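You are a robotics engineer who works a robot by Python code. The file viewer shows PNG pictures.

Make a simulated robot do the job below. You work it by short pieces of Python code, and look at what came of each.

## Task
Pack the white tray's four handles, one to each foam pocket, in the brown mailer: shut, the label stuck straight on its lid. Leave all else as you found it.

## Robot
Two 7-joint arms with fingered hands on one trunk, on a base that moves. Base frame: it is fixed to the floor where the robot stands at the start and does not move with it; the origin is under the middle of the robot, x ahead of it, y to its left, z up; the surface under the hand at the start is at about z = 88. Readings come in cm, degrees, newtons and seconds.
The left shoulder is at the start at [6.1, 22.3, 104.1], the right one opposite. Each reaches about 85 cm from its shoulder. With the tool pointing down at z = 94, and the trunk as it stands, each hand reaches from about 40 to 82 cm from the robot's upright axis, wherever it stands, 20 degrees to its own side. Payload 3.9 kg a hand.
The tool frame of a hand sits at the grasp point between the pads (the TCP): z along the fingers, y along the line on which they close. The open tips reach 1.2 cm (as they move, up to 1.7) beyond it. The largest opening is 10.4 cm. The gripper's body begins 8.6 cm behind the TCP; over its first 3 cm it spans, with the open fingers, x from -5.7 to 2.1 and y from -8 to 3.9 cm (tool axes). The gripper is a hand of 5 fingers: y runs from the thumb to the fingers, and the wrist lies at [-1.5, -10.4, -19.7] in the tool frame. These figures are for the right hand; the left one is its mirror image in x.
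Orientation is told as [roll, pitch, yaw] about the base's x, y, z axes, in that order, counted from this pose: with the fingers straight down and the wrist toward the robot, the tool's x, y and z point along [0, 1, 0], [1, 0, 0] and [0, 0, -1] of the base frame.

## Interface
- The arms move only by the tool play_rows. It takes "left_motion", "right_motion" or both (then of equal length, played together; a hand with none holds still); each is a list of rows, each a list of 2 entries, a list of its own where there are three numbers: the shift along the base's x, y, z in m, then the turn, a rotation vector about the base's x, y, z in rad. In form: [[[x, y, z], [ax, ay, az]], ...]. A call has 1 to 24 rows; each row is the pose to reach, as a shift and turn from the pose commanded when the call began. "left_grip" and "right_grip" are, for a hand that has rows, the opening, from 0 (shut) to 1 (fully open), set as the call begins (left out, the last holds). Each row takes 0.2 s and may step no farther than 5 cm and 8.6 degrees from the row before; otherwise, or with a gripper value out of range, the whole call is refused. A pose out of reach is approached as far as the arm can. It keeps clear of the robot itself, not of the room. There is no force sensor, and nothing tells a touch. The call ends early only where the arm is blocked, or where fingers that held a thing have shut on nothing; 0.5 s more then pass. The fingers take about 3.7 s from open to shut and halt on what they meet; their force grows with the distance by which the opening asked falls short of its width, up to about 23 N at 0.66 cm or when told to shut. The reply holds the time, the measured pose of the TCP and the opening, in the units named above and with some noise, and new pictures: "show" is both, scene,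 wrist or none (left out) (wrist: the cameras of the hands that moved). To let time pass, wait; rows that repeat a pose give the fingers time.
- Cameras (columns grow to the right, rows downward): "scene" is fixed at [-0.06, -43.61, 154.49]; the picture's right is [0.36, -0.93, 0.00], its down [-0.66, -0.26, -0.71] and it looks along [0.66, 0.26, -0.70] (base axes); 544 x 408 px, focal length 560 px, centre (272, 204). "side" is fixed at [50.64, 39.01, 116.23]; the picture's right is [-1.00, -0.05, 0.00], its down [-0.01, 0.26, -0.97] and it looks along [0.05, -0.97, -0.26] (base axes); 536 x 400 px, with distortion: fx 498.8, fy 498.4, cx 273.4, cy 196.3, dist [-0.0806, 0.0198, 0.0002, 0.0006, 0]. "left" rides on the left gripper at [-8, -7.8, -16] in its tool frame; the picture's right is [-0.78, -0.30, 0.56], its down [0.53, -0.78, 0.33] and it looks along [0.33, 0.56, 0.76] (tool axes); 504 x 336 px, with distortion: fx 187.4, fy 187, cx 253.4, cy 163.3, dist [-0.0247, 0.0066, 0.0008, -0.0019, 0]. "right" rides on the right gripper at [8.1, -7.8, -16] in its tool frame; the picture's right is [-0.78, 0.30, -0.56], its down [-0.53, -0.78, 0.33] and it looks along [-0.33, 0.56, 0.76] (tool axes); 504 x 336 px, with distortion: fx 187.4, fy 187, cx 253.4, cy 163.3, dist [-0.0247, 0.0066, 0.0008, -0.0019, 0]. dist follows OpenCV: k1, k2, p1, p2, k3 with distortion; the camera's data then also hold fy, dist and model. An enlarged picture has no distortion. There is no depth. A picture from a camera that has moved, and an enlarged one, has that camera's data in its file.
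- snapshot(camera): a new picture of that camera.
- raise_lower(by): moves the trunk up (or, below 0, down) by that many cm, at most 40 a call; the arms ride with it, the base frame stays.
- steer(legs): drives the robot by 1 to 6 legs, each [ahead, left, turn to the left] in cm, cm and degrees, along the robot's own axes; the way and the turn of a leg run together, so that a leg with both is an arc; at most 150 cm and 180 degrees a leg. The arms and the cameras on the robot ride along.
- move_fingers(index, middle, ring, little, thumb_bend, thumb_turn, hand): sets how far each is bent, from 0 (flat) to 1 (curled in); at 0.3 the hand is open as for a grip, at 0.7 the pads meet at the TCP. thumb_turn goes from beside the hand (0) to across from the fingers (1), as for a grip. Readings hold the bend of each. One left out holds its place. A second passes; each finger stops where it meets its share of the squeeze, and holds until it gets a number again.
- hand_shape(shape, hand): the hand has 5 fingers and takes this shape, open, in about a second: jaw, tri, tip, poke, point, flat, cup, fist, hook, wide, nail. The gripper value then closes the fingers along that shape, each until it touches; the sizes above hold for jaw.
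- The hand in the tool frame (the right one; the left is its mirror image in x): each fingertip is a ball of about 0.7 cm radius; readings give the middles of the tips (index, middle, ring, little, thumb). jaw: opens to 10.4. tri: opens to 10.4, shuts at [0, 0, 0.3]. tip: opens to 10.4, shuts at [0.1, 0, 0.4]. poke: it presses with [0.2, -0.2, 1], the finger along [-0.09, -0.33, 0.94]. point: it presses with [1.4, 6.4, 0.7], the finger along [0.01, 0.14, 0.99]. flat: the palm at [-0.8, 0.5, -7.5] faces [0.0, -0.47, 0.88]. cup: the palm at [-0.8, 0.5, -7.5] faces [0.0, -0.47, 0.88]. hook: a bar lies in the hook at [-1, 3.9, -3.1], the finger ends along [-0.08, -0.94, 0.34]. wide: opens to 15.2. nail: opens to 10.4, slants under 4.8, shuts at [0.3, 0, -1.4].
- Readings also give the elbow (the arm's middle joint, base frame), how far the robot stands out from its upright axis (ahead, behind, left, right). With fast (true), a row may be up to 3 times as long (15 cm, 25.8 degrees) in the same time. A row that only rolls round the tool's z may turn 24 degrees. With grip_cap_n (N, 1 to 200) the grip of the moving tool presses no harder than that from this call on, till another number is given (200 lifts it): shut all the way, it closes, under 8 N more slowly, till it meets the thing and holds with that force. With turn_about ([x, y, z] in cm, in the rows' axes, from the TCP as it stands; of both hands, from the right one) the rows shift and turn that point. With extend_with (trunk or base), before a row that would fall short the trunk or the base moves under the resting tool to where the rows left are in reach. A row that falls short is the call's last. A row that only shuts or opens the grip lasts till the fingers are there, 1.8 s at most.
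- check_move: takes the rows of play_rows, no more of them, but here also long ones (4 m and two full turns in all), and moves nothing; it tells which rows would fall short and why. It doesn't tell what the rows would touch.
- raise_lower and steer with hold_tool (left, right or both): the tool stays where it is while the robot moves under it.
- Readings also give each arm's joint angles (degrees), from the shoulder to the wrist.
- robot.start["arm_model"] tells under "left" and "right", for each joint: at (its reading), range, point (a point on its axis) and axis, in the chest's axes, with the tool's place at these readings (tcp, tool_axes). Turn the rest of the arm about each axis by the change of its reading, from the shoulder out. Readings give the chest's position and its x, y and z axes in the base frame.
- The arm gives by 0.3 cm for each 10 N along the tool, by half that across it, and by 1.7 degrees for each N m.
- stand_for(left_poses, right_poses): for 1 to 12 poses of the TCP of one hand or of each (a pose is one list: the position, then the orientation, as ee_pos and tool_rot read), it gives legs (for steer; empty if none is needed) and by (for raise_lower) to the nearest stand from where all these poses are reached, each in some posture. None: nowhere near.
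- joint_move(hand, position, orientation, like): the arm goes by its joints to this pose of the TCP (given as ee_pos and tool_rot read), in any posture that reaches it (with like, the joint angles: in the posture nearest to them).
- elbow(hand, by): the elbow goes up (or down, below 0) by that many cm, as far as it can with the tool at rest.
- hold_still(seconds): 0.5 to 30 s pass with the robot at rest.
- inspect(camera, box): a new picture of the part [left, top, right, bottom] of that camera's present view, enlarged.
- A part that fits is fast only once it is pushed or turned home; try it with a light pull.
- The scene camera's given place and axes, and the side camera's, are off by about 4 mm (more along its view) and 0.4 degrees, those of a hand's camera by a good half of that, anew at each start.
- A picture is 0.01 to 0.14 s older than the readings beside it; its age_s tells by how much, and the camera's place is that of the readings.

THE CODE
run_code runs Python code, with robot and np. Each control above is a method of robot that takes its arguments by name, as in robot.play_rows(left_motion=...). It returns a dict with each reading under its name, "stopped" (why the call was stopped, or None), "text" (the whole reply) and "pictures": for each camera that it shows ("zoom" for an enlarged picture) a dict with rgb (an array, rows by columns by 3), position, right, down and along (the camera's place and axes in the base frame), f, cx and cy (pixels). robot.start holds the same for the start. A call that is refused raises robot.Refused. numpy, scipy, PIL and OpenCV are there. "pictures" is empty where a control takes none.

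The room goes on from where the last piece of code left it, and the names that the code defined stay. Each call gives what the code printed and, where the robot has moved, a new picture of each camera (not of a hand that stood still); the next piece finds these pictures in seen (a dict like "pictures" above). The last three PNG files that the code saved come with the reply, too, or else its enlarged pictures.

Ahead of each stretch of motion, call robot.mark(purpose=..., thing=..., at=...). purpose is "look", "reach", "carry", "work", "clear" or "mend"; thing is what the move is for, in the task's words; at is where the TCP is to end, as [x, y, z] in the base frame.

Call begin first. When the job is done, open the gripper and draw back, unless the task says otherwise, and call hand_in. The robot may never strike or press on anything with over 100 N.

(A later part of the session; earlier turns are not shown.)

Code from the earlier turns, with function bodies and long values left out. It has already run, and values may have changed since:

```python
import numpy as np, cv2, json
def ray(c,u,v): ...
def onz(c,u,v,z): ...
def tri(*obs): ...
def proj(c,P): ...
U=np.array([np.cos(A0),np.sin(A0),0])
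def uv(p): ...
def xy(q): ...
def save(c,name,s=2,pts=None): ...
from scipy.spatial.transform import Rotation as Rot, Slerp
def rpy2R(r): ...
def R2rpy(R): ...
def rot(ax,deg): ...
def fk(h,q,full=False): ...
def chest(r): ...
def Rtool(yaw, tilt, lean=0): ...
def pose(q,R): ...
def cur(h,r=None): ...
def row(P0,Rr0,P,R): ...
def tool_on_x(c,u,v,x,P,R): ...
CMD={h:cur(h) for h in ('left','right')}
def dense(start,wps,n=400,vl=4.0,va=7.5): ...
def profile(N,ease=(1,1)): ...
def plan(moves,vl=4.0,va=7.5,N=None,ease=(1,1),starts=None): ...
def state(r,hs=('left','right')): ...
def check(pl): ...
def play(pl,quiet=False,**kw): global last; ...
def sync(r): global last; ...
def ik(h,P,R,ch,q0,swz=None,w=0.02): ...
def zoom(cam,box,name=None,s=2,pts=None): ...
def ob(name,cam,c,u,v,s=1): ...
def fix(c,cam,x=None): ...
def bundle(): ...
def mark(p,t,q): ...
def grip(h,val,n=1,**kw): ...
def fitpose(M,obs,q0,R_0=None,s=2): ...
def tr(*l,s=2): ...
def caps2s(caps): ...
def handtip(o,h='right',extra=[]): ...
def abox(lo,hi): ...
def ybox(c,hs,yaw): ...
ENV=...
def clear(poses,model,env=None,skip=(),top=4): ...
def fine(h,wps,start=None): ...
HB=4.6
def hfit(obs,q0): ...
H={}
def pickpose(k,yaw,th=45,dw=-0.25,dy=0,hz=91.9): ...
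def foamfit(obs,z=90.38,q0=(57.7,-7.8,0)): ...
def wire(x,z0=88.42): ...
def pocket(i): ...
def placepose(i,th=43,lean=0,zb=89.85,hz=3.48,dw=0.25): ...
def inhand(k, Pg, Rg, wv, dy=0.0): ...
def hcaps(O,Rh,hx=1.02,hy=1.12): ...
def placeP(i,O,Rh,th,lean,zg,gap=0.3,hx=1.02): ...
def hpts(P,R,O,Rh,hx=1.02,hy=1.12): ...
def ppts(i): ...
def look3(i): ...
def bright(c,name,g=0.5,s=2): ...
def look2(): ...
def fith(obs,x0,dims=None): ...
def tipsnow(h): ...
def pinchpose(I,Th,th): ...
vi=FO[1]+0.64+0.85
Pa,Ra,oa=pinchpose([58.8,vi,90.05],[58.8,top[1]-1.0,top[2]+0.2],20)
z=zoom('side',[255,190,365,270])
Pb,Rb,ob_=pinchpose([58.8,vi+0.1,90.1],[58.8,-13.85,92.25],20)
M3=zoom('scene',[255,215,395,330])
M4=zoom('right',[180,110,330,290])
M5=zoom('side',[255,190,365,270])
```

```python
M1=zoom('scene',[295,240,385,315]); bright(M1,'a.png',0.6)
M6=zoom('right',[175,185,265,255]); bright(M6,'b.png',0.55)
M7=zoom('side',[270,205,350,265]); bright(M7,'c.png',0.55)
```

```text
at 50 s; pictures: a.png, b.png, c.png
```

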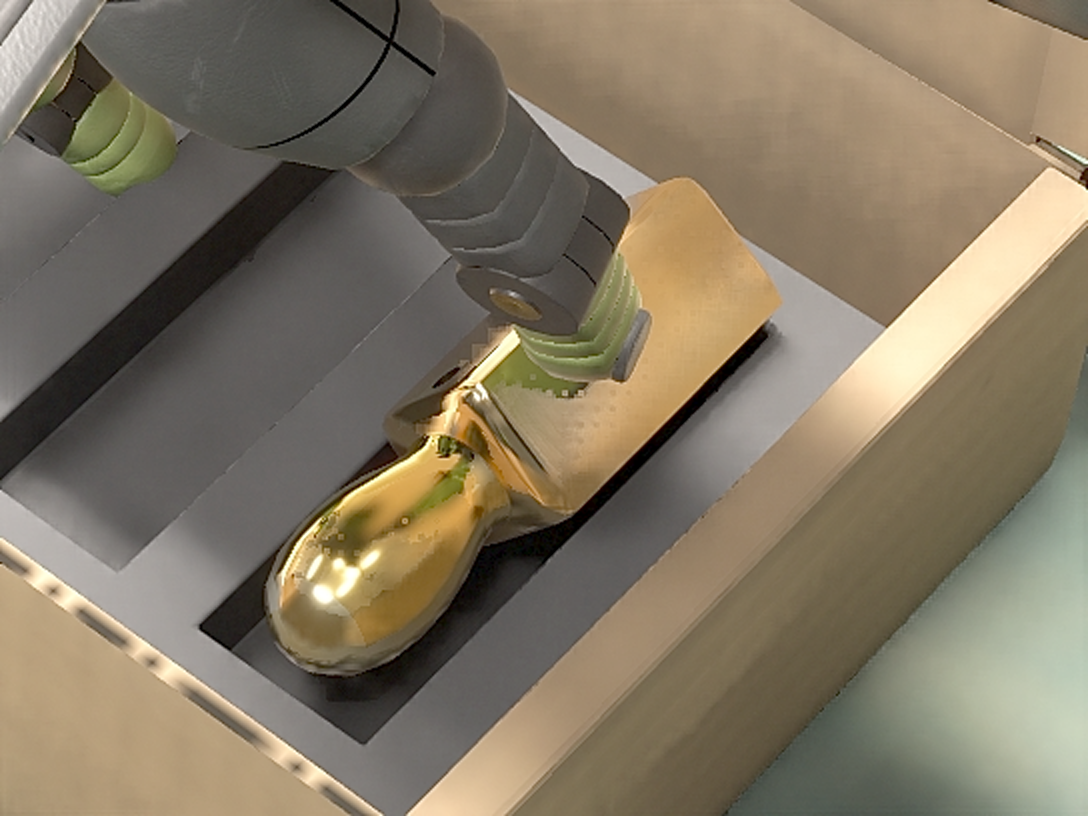

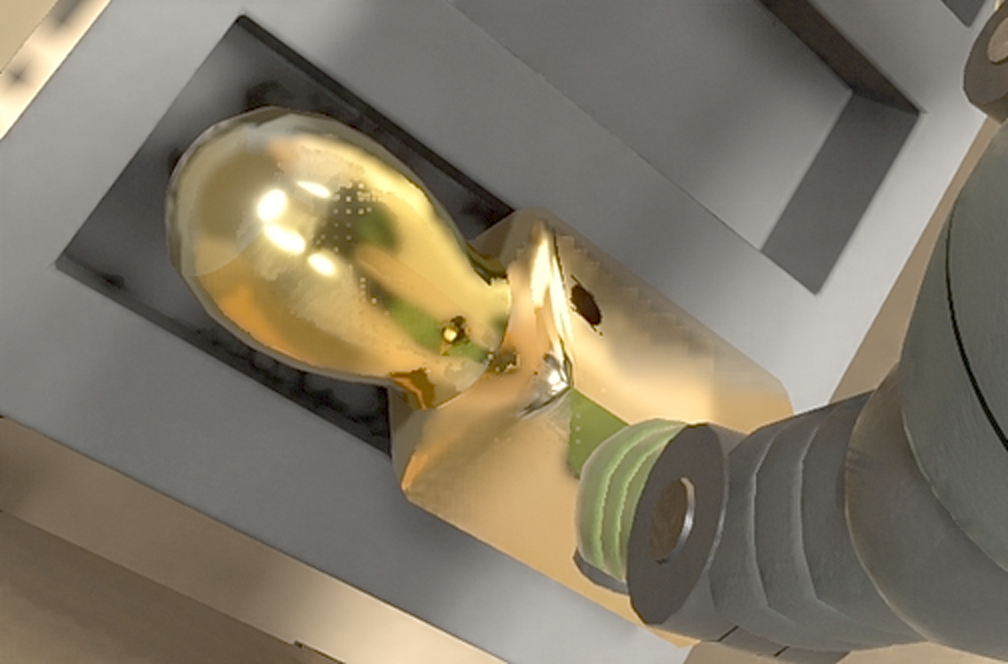

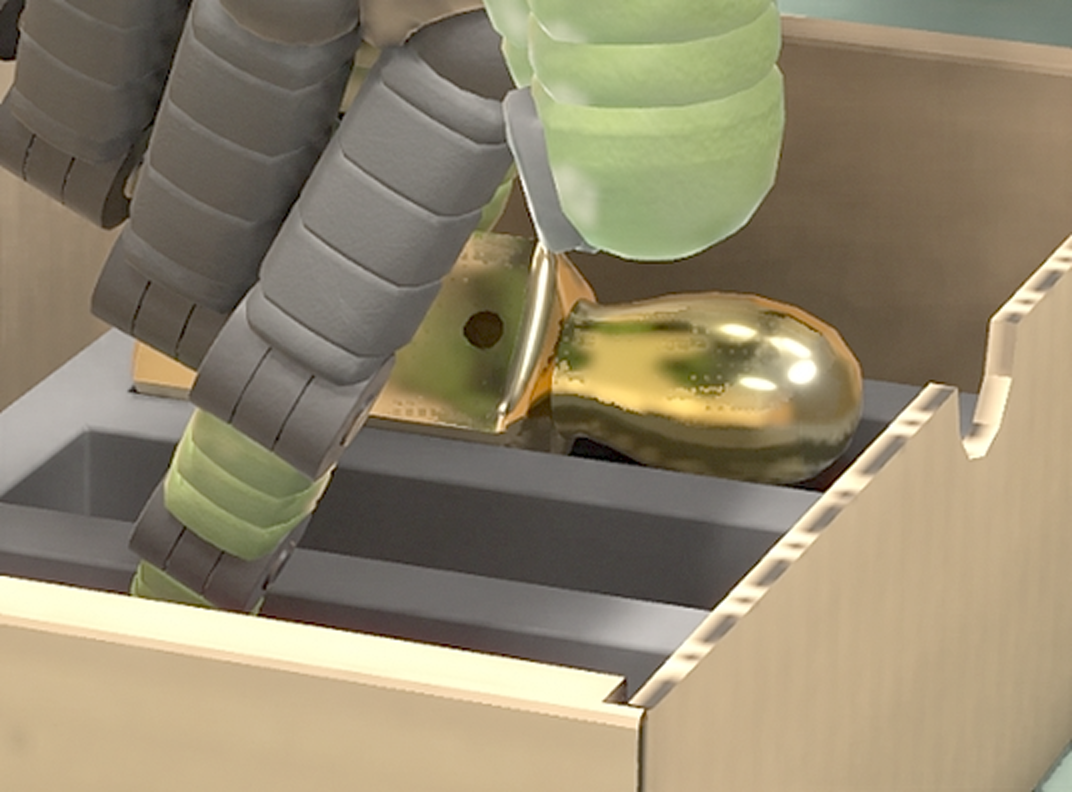

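```python
FO=foamfit([('scene',M1,n,*p) for n,p in dict(p4a=(197,627),p4d=(364,745),p3d=(118,572)).items()]+[('scene',M3,'p3a',270,477),('right',M6,'p3b',922,111),('right',M6,'p3c',817,296),('right',M6,'p4a',242,12),('right',M6,'p4d',53,266)])
rimL=FO[1]-6+1.36+1.1*np.radians(FO[2]); vi2=FO[1]+3.36-1.5; print(rimL,vi2)
Pc,Rc,oc=pinchpose([58.8,-6.65,90.25],[58.8,-13.85,93.5],20)
Pd,Rd,od=pinchpose([58.8,vi2,89.85],[58.8,rimL+0.95,91.12],20); print(oc,od)
Pm,Rm,om=pinchpose([58.8,vi2-0.1,90.2],[58.8,rimL+0.95,92.4],20)
play(plan({'right':[(Pc,Rc)]},N=2,ease=(0,0)),right_grip=float(oc/10.4))
play(plan({'right':[(Pm,Rm),(Pd,Rd)]},N=5),right_grip=float(od/10.4))
def look4():
    global M3,M4,M5
    M3=zoom('scene',[265,220,395,325]); bright(M3,'a.png',0.65)
    M4=zoom('right',[175,130,305,270]); bright(M4,'b.png',0.6)
    M5=zoom('side',[265,200,355,268]); bright(M5,'c.png',0.6)
    print(tipsnow('right')[[0,4]])
look4()
```

```text
foam [57.63 -8.14  0.52] 0.9
-12.77201680055987 -6.281958838580694
6.619525302193796 4.403761274199408
t 51.2 stopped None
right uv [ 58.6 -10.3  92.1] err [-0.1  -0.16 -0.03] roterr 0.2 open 6.45 tip bend [0.46, 0.97, 0.99, 1.0, 0.44, 1.0] 
  tips [[0.0, 3.81, 0.37], [-0.91, -0.35, -5.3], [-2.41, -0.75, -6.03], [-3.56, -0.66, -6.68], [-0.25, -4.2, 0.28]] 
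  q [-50.6, 143.9, 74.3, 115.6, 93.7, -70.5, 0.3] elbow [ 54.78 -42.2  117.28]
chest [ 13.82 -15.13 104.8 ] base [4.71, -19.71, 0.1]
t 53.4 stopped None
right uv [58.68 -9.1  90.69] err [-0.02 -0.11 -0.07] roterr 0.2 open 4.38 tip bend [0.53, 0.93, 0.95, 0.96, 0.53, 1.0] 
  tips [[-0.01, 2.9, 0.38], [-0.89, -0.34, -4.67], [-2.55, -0.75, -5.55], [-3.68, -0.77, -6.17], [-0.04, -2.99, 0.26]] 
  q [-53.2, 137.8, 74.2, 120.8, 86.5, -60.0, 4.7] elbow [ 54.67 -45.45 115.06]
chest [ 13.8  -15.15 104.81] base [4.71, -19.72, 0.1]
[[ 58.8   -6.29  89.7 ]
 [ 58.78 -11.99  91.1 ]]
at 53 s; pictures: scene, right, side, a.png, b.png, c.png
```

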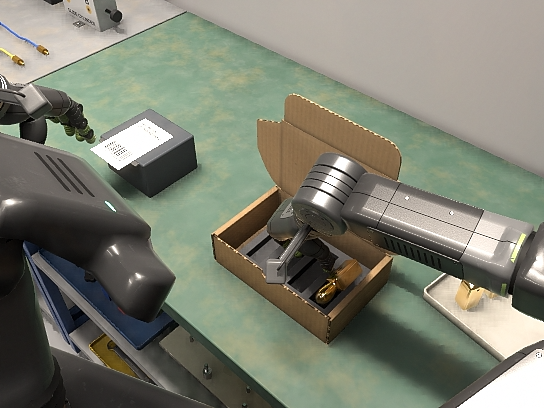

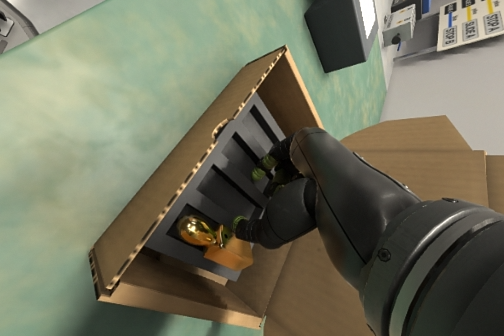

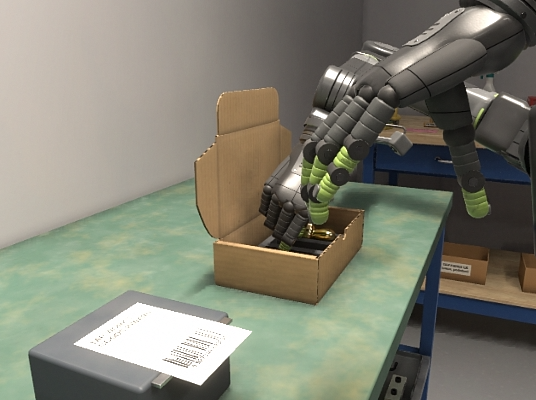

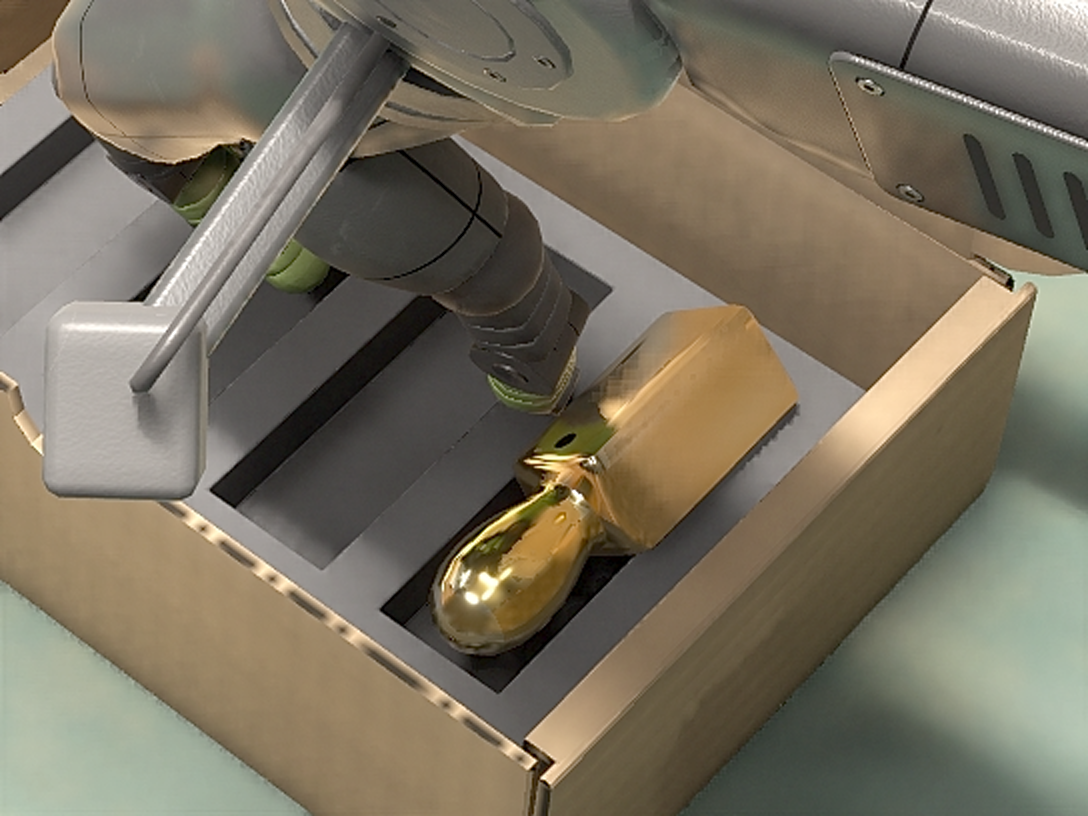

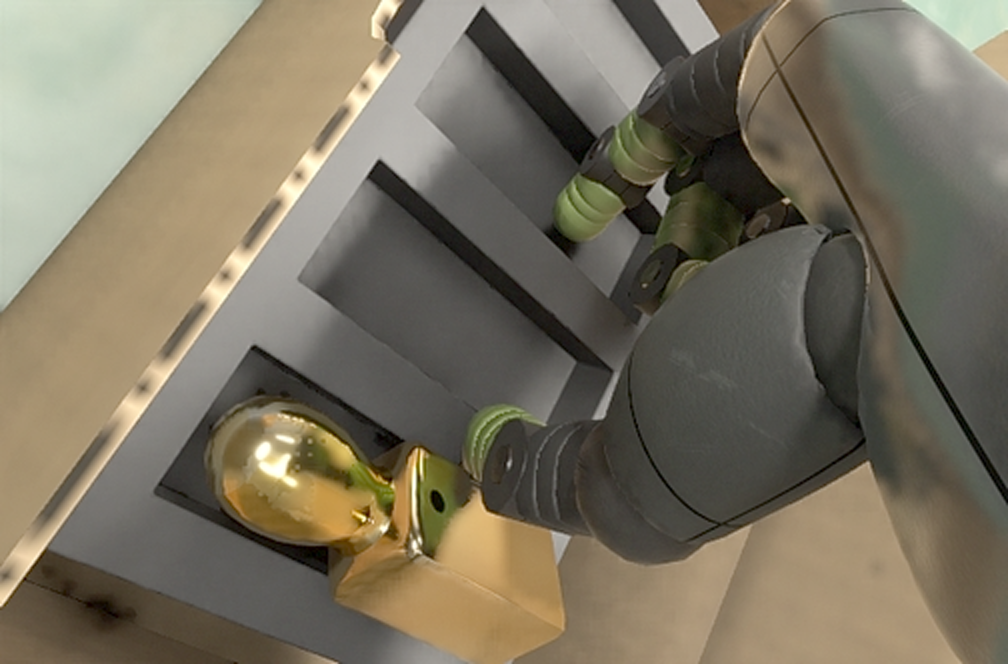

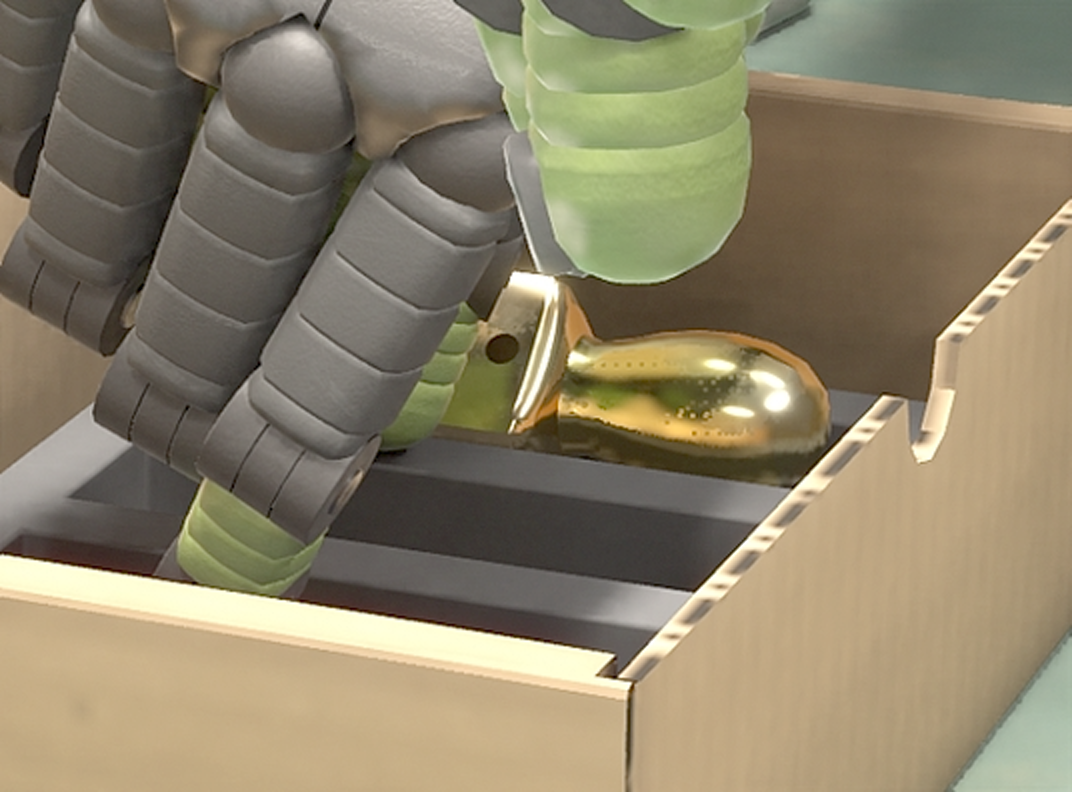

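```python
Pe,Re,oe=pinchpose([58.8,vi2+0.5,89.85],[58.8,rimL+0.25,91.15],20); print(oe)
play(plan({'right':[(Pe,Re)]},N=2,ease=(0,0)),right_grip=float(oe/10.4))
look4()
```

```text
5.584283016516649
t 54.3 stopped None
right uv [58.63 -9.08 90.75] err [-0.07  0.02 -0.03] roterr 0.3 open 5.24 tip bend [0.5, 0.93, 0.95, 0.96, 0.5, 1.0] 
  tips [[0.14, 3.24, 0.35], [-0.89, -0.34, -4.67], [-2.55, -0.75, -5.55], [-3.68, -0.77, -6.17], [0.06, -3.49, 0.31]] 
  q [-53.5, 136.3, 74.3, 121.7, 85.7, -58.3, 5.0] elbow [ 54.52 -46.33 115.  ]
chest [ 13.77 -15.16 104.81] base [4.71, -19.72, 0.1]
[[ 58.69  -6.01  89.7 ]
 [ 58.82 -12.62  91.1 ]]
at 54 s; pictures: scene, right, side, a.png, b.png, c.png
```

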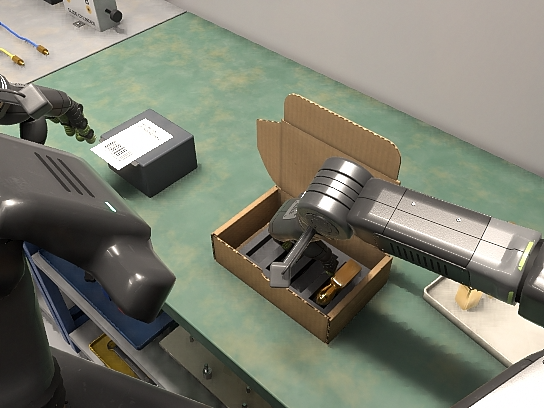

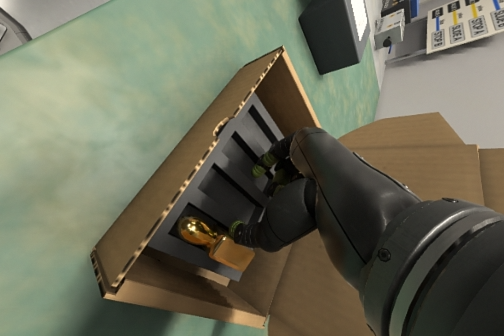

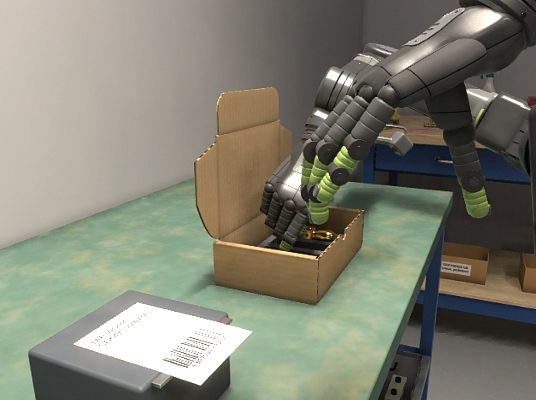

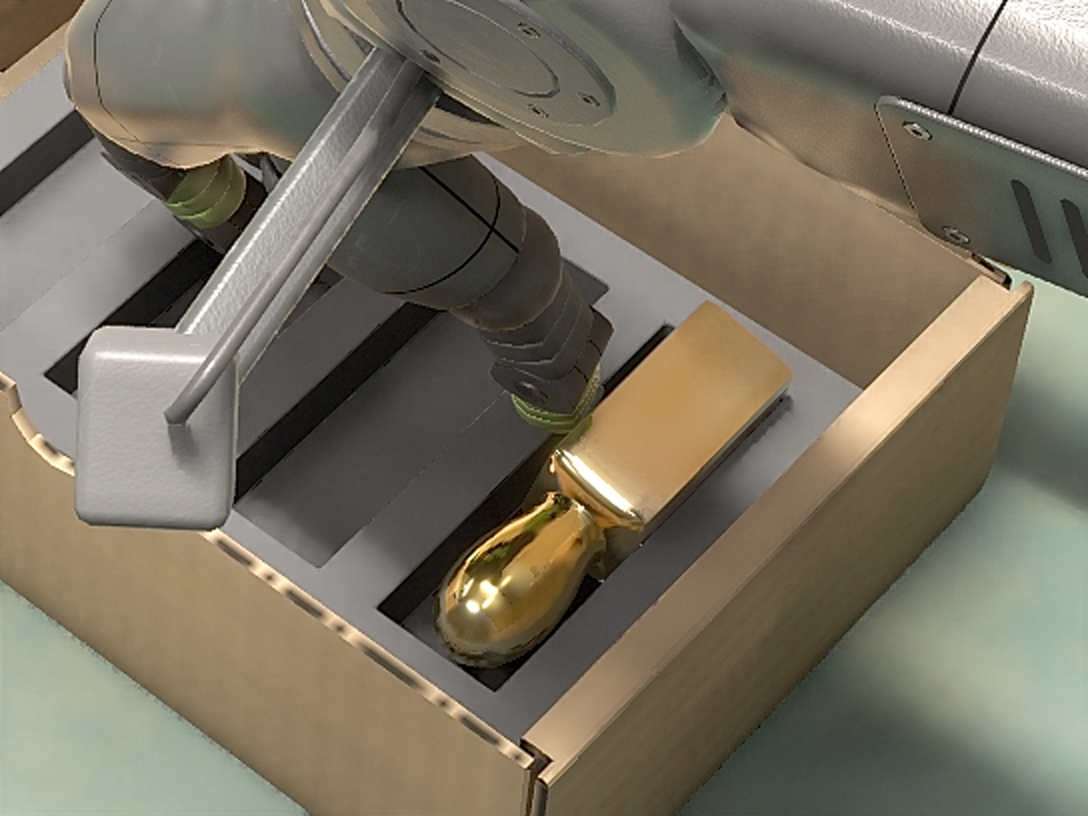

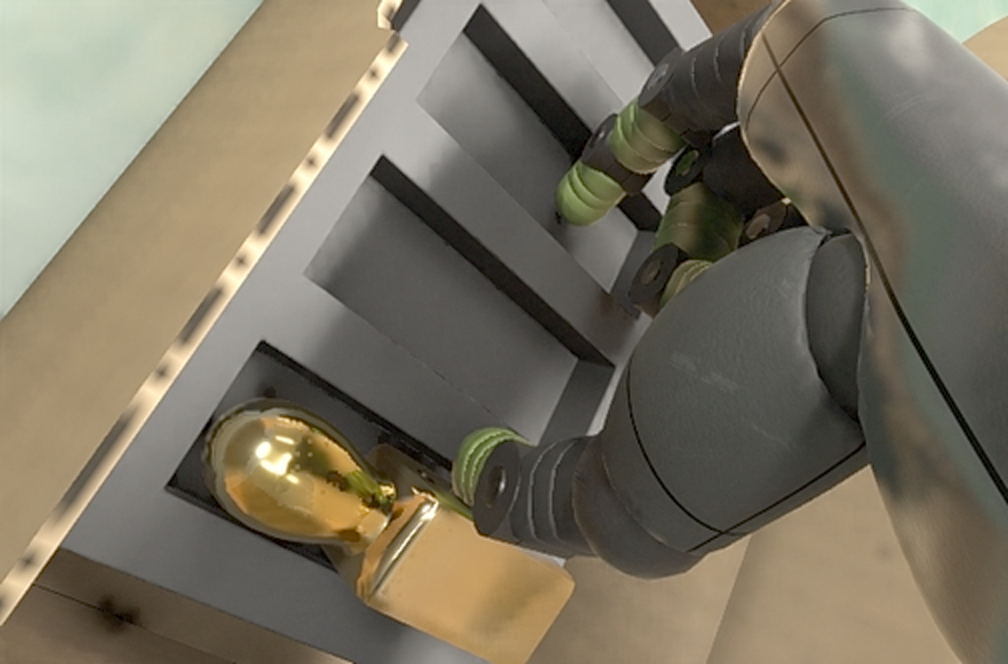

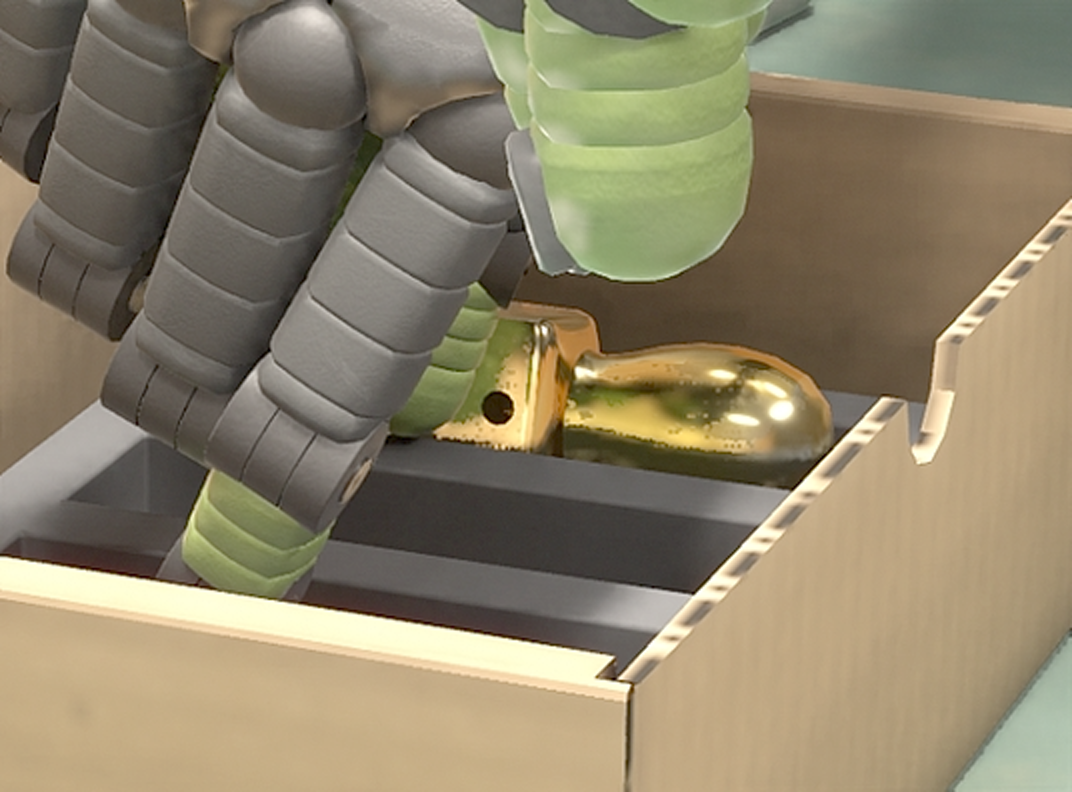

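```python
ENV.pop('h4',None)
ENV['h3']=ybox([H[3][0],H[3][1],92.6],[1.17,1.05,4.2],H[3][2]); ENV['h2']=ybox([H[2][0],H[2][1],92.6],[1.05,1.17,4.2],H[2][2]); ENV['h1']=ybox([H[1][0],H[1][1],92.6],[1.05,1.17,4.2],H[1][2])
ENV['tray']=ybox([73.3,-35.3,89],[9.9,10.8,1.0],-8.7)
P0,R0_=CMD['right']
cand={}
for k,yaw,th,dy in ((2,H[2][2],52,0.1),(1,H[1][2],47,0),(3,H[3][2]+90,42,0)):
    Pg,Rg,wv=pickpose(k,yaw,th=th,dw=-0.35,dy=dy)
    pre=Pg-2.6*wv+[0,0,1.0]
    S=Slerp([0,1],Rot.from_matrix([R0_,Rg]))
    wp=[(P0+[0,0,3.5],R0_),(xy([55.5,-16,99]),S(0.12).as_matrix()),(xy([58,-33,101]),S(0.5).as_matrix()),(xy([66,-39,99]) if k==2 else xy([73,-38,100]),S(0.85).as_matrix()),(pre,Rg)]
    print(k); clear(fine('right',wp),handtip(2.75),skip=('table',)+(('h1','h2') if k==3 else ()),top=6); clear(fine('right',[(Pg,Rg)],(pre,Rg)),handtip(2.75),skip=(('h1','h2') if k==3 else ()))
    check(plan({'right':wp+[(Pg,Rg)]})); cand[k]=(wp,Pg,Rg,wv)
```

```text
2
[('h2', (1.34, 'ttip', 99)), ('tray', (1.42, 'curl', 99)), ('h3', (1.62, 'ttip', 99)), ('lid', (1.83, 'curl', 5)), ('wings', (1.83, 'curl', 5)), ('rwall', (3.82, 'ttip', 14))]
[('h3', (-0.03, 'ttip', 99)), ('h2', (0.16, 'ttip', 71)), ('tray', (0.42, 'curl', 99)), ('table', (2.32, 'curl', 99))]
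22 rows: every row is in reach
1
[('h1', (1.3, 'itip', 99)), ('lid', (1.84, 'curl', 6)), ('wings', (1.84, 'curl', 6)), ('tray', (2.17, 'curl', 99)), ('h2', (2.84, 'ttip', 96)), ('rwall', (3.9, 'ttip', 17))]
[('h1', (0.26, 'ttip', 71)), ('tray', (0.96, 'curl', 99)), ('h2', (1.26, 'ttip', 99)), ('table', (2.86, 'curl', 99))]
18 rows: every row is in reach
3
[('h3', (1.3, 'itip', 99)), ('lid', (1.85, 'curl', 7)), ('wings', (1.85, 'curl', 7)), ('tray', (2.17, 'itip', 99)), ('rwall', (3.98, 'ttip', 19)), ('front', (4.27, 'palm', 0))]
[('h3', (0.26, 'ttip', 71)), ('tray', (1.17, 'itip', 99)), ('table', (3.07, 'itip', 99)), ('wings', (7.44, 'itip', 99))]
17 rows: every row is in reach
at 54 s; pictures: scene, side
```

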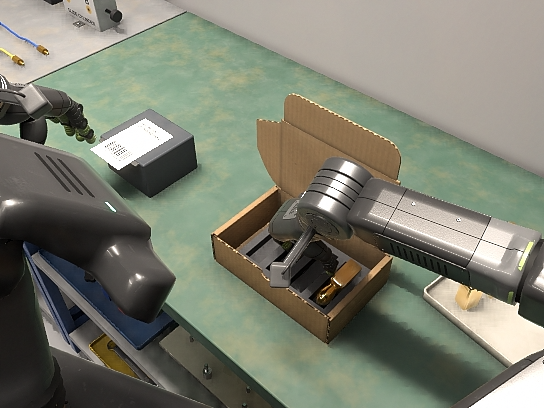

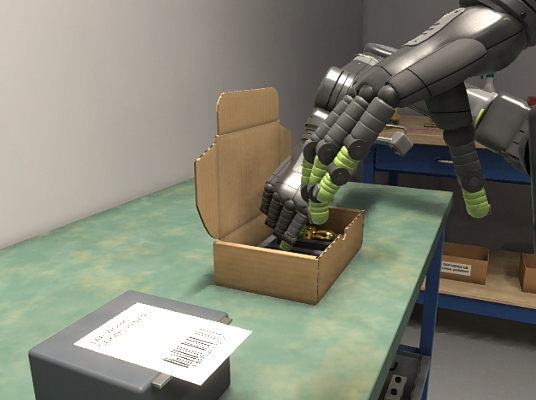

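```python
wp,Pg,Rg,wv=cand[1]
wp[0]=(P0+xy([-0.8,0,3.5]),R0_)
clear(fine('right',wp+[(Pg,Rg)]),handtip(3.5),skip=('table',),top=6)
mark('reach','handle',uv(Pg))
play(plan({'right':wp}),right_grip=0.33)
def wire2(k):
    c,hs,R=ENV[f'h{k}']; return [xy(np.r_[c[:2],88.42]+R@[a*hs[0],b*hs[1],z]) for a in(-1,1) for b in (-1,1) for z in (0,HB)]+[xy([c[0],c[1],95.7])]
G1=zoom('right',[130,110,310,260]); save(fix(G1,'right'),'a.png',2,wire2(1)+wire2(2)+wire2(3))
G3=zoom('scene',[235,205,395,330]); bright(G3,'b.png',0.7)
G4=zoom('side',[250,195,370,275]); bright(G4,'c.png',0.7)
```

```text
[('h1', (0.56, 'ttip', 98)), ('tray', (0.96, 'curl', 99)), ('h2', (1.01, 'ttip', 99)), ('lid', (1.86, 'curl', 0)), ('wings', (1.86, 'curl', 0)), ('rwall', (3.81, 'ttip', 15))]
t 59.1 stopped None
right uv [ 79.33 -31.57  92.85] err [-0.22  0.12 -0.25] roterr 0.2 open 3.59 tip bend [0.57, 0.93, 0.95, 0.96, 0.56, 1.0] 
  tips [[0.0, 2.45, 0.39], [-0.89, -0.34, -4.67], [-2.55, -0.75, -5.55], [-3.68, -0.77, -6.17], [-0.04, -2.52, 0.19]] 
  q [-53.6, 105.2, 59.0, 79.3, 144.8, -46.3, 0.0] elbow [ 45.89 -59.9  107.39]
chest [ 13.87 -15.25 104.66] base [4.71, -19.72, 0.1]
at 59 s; pictures: scene, right, side, a.png, b.png, c.png
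```

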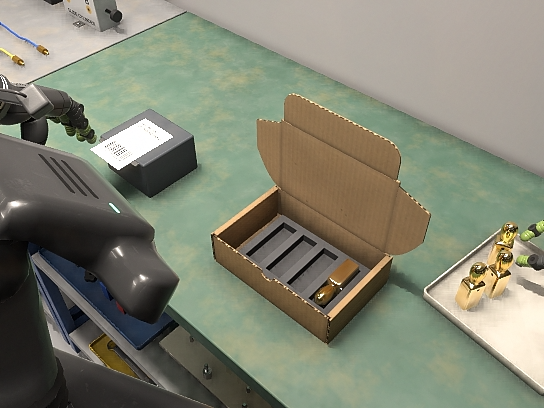

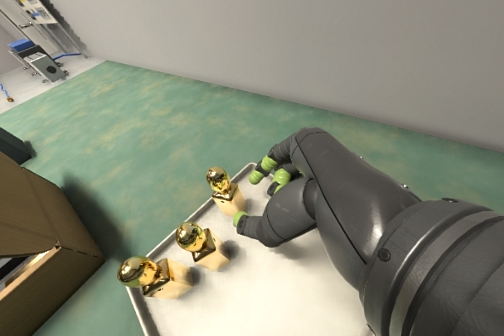

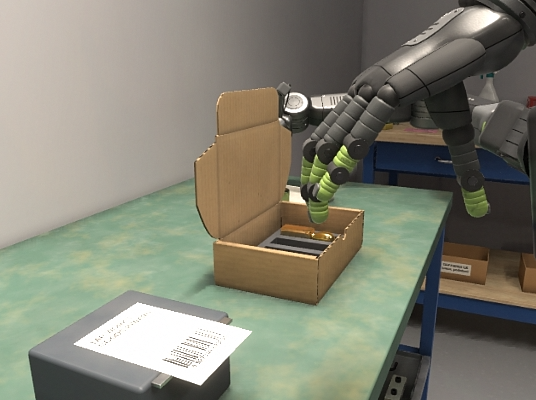

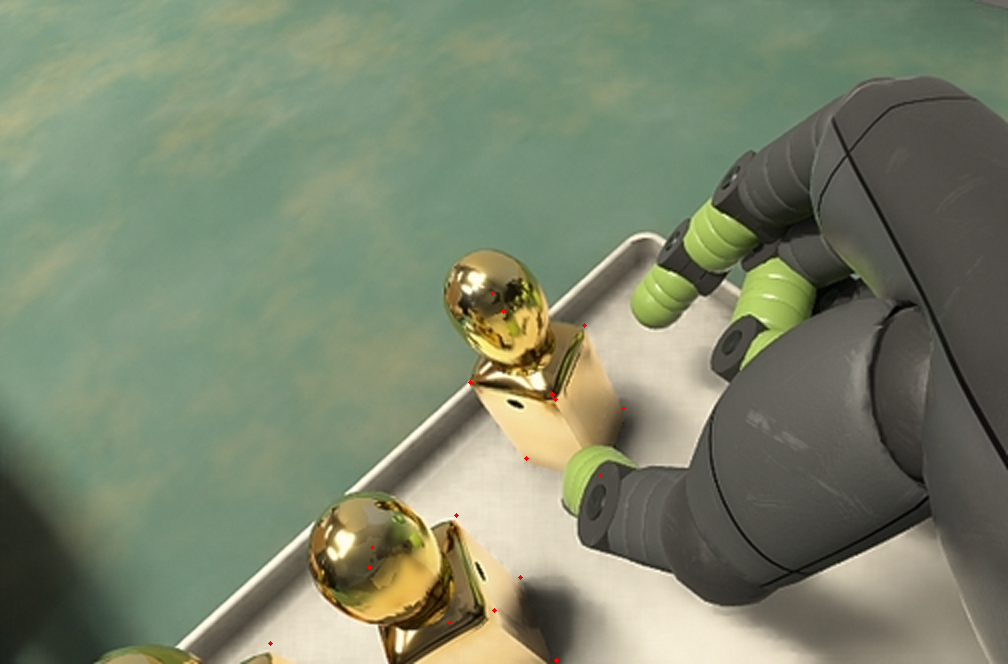

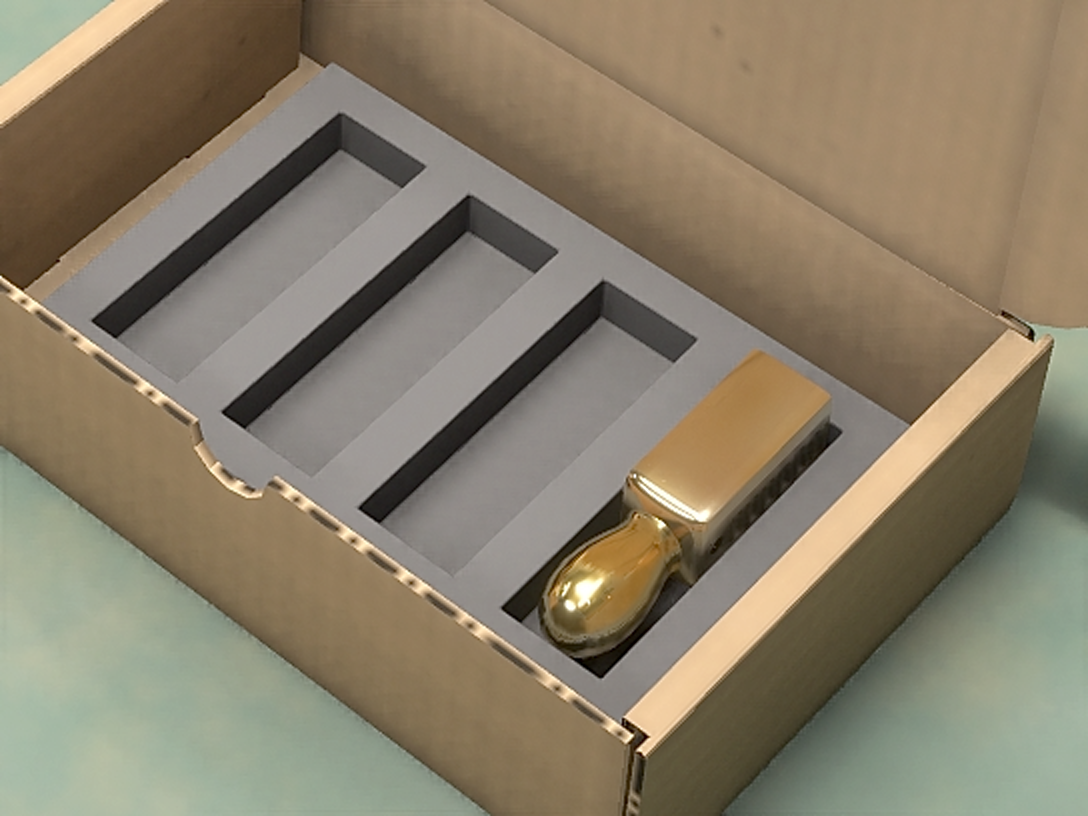

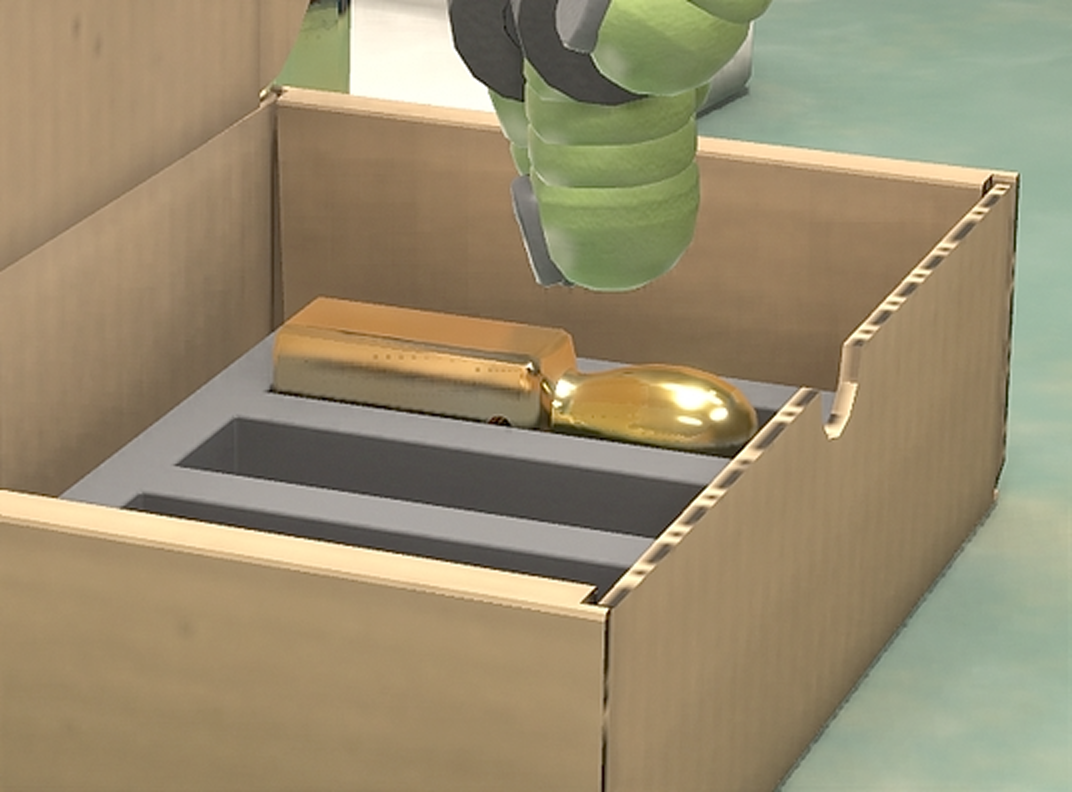

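```python
FO=foamfit([('scene',G3,n,*p) for n,p in dict(BL=(332,63),p1a=(90,320),p1b=(340,112),p1c=(427,167),p2a=(220,411),p2b=(470,194),p2c=(559,251),p3a=(357,507),p3b=(604,280),p3c=(698,340),p4a=(499,607),p4d=(602,679),p4c=(843,431)).items()])
E=dict(ENV); E['foam']=ybox([FO[0],FO[1],89.38],[5.48,8.58,1],FO[2]); c=pocket(4); E['nb']=ybox([c[0]+1.9,c[1]+0.1,90.25],[2.35,1.05,1.17],0)
Pg,Rg,wv=pickpose(1,H[1][2],th=47,dw=-0.38)
corr=xy([0.15,-0.08,0.15])
r=play(plan({'right':[(Pg+corr,Rg)]},vl=1.5))
if r['stopped'] is None: r=grip('right',0.0,grip_cap_n=12)
O,Rh=inhand(1,Pg,Rg,wv,0.0)
Pq,Rq=placeP(3,O,Rh,35,0,91.5,gap=0.35,hx=1.17); print(uv(Pq))
clear([(Pq,Rq)],handtip(2.6),E)
hov=Pq+xy([-0.3,0,1.45])
S=Slerp([0,1],Rot.from_matrix([Rg,Rq]))
wp=[(Pg+xy([0.3,-0.5,5]),Rg),(xy([74,-33,102]),S(0.15).as_matrix()),(xy([59,-30,102]),S(0.55).as_matrix()),(xy([55.5,-17,99]),S(0.88).as_matrix()),(hov+xy([-0.3,0,2.5]),Rq),(hov,Rq)]
clear(fine('right',wp),handtip(2.0,extra=hcaps(O,Rh,1.17,1.05)),E,skip=('h1','tray','table'),top=6)
pl=plan({'right':wp}); check(pl)
G5=zoom('right',[190,120,310,240],'a.png')
```

```text
foam [57.57 -8.16  0.81] 0.3
t 59.9 stopped None
right uv [ 78.81 -29.36  92.23] err [-0.04 -0.01 -0.02] roterr 0.2 open 3.59 tip bend [0.57, 0.93, 0.95, 0.96, 0.56, 1.0] 
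  tips [[0.0, 2.45, 0.39], [-0.89, -0.34, -4.67], [-2.55, -0.75, -5.55], [-3.68, -0.77, -6.17], [-0.04, -2.52, 0.19]] 
  q [-53.8, 106.0, 57.9, 83.1, 143.6, -42.1, 2.4] elbow [ 46.21 -59.8  107.87]
chest [ 13.87 -15.24 104.66] base [4.71, -19.72, 0.1]
t 61.6 stopped None
right uv [ 78.87 -29.28  92.09] err [ 0.02  0.06 -0.16] roterr 0.2 open 1.84 tip bend [0.64, 0.96, 0.98, 0.99, 0.62, 1.0] 
  tips [[0.1, 1.4, 0.44], [-0.79, -0.26, -5.17], [-2.51, -0.64, -6.04], [-3.61, -0.75, -6.55], [0.03, -1.69, 0.33]] 
  q [-53.9, 106.0, 57.9, 83.1, 143.7, -42.0, 2.3] elbow [ 46.21 -59.8  107.87]
chest [ 13.88 -15.24 104.65] base [4.71, -19.72, 0.1]
base edge z 89.48, body front edge z 90.12
[ 58.21 -10.15  91.75]
[('nb', (0.12, 'ttip', 0)), ('foam', (0.38, 'itip', 0)), ('table', (2.66, 'itip', 0)), ('front', (3.02, 'palm', 0))]
[('foam', (0.56, 'body', 99)), ('h2', (1.0, 'body', 17)), ('nb', (1.31, 'ttip', 99)), ('h3', (1.7, 'body', 32)), ('rwall', (1.94, 'body', 84)), ('lid', (2.37, 'body', 99))]
18 rows: every row is in reach
at 62 s; pictures: scene, right, side, a.png
```

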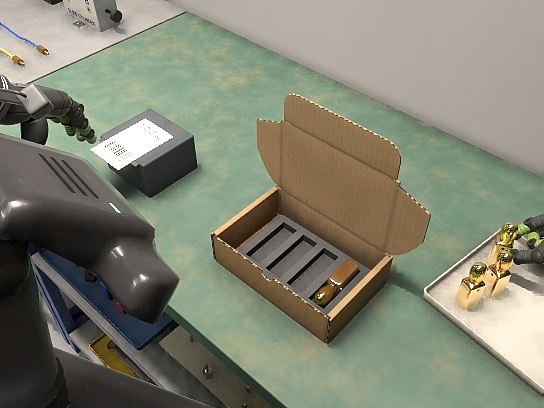

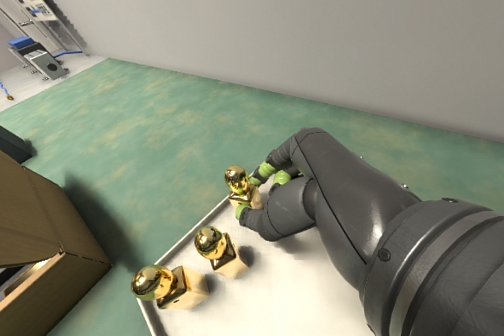

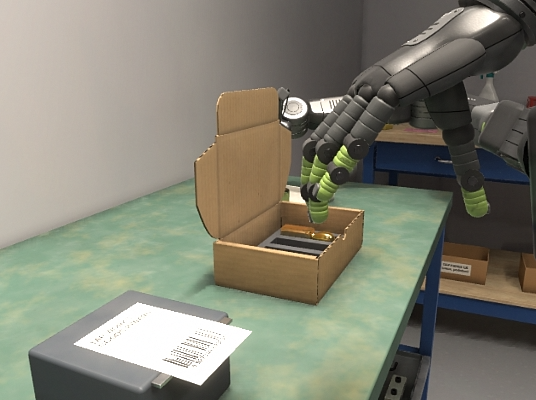

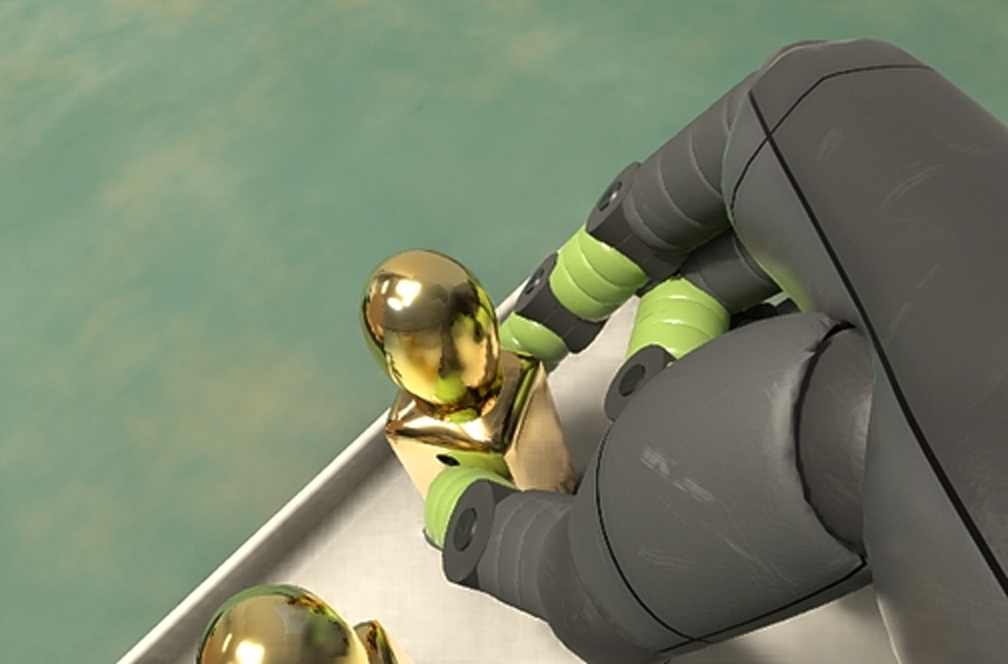

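```python
wp=[(Pg+xy([0.4,-0.6,6]),Rg),(xy([74,-33.5,103]),S(0.15).as_matrix()),(xy([59,-30,102.5]),S(0.55).as_matrix()),(xy([55.5,-17,99.3]),S(0.88).as_matrix()),(hov+xy([-0.3,0,2.5]),Rq),(hov,Rq)]
clear(fine('right',wp),handtip(2.0,extra=hcaps(O,Rh,1.17,1.05)),E,skip=('h1','tray','table'),top=6)
mark('carry','handle',uv(Pq))
play(plan({'right':wp}))
def look5(i):
    P,R=CMD['right']; pts=hpts(P,R,O,Rh,1.17,1.05)+ppts(i); out=[]
    for cam,hw,nm in (('right',60,'a.png'),('scene',55,'b.png'),('side',48,'c.png')):
        c=robot.snapshot(camera=cam)['pictures'][cam]; m=proj(c,P)[0]
        z=zoom(cam,[m[0]-hw,m[1]-hw*.75,m[0]+hw,m[1]+hw*.75]); d=fix(z,cam); d['rgb']=(255*(d['rgb']/255.)**0.65).astype(np.uint8); save(d,nm,2,pts); out.append(z)
    return out
L1=look5(3)
```

```text
[('foam', (0.56, 'body', 99)), ('nb', (1.31, 'ttip', 99)), ('h2', (1.68, 'ttip', 0)), ('rwall', (2.23, 'body', 84)), ('lid', (2.37, 'body', 99)), ('front', (2.44, 'knob', 97))]
t 66.2 stopped None
right uv [ 58.05 -10.24  93.06] err [ 0.15 -0.08 -0.14] roterr 0.5 open 1.65 tip bend [0.63, 1.0, 1.0, 1.0, 0.63, 1.0] 
  tips [[0.16, 1.54, 0.35], [-0.8, -0.2, -5.92], [-2.55, -0.47, -6.52], [-3.68, -0.5, -7.06], [0.19, -1.72, 0.31]] 
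  q [-42.5, 129.4, 63.4, 137.1, 60.9, -48.5, 21.4] elbow [ 51.27 -50.63 116.93]
chest [ 14.02 -15.16 104.73] base [4.71, -19.72, 0.1]
at 66 s; pictures: scene, right, side, a.png, b.png, c.png
```

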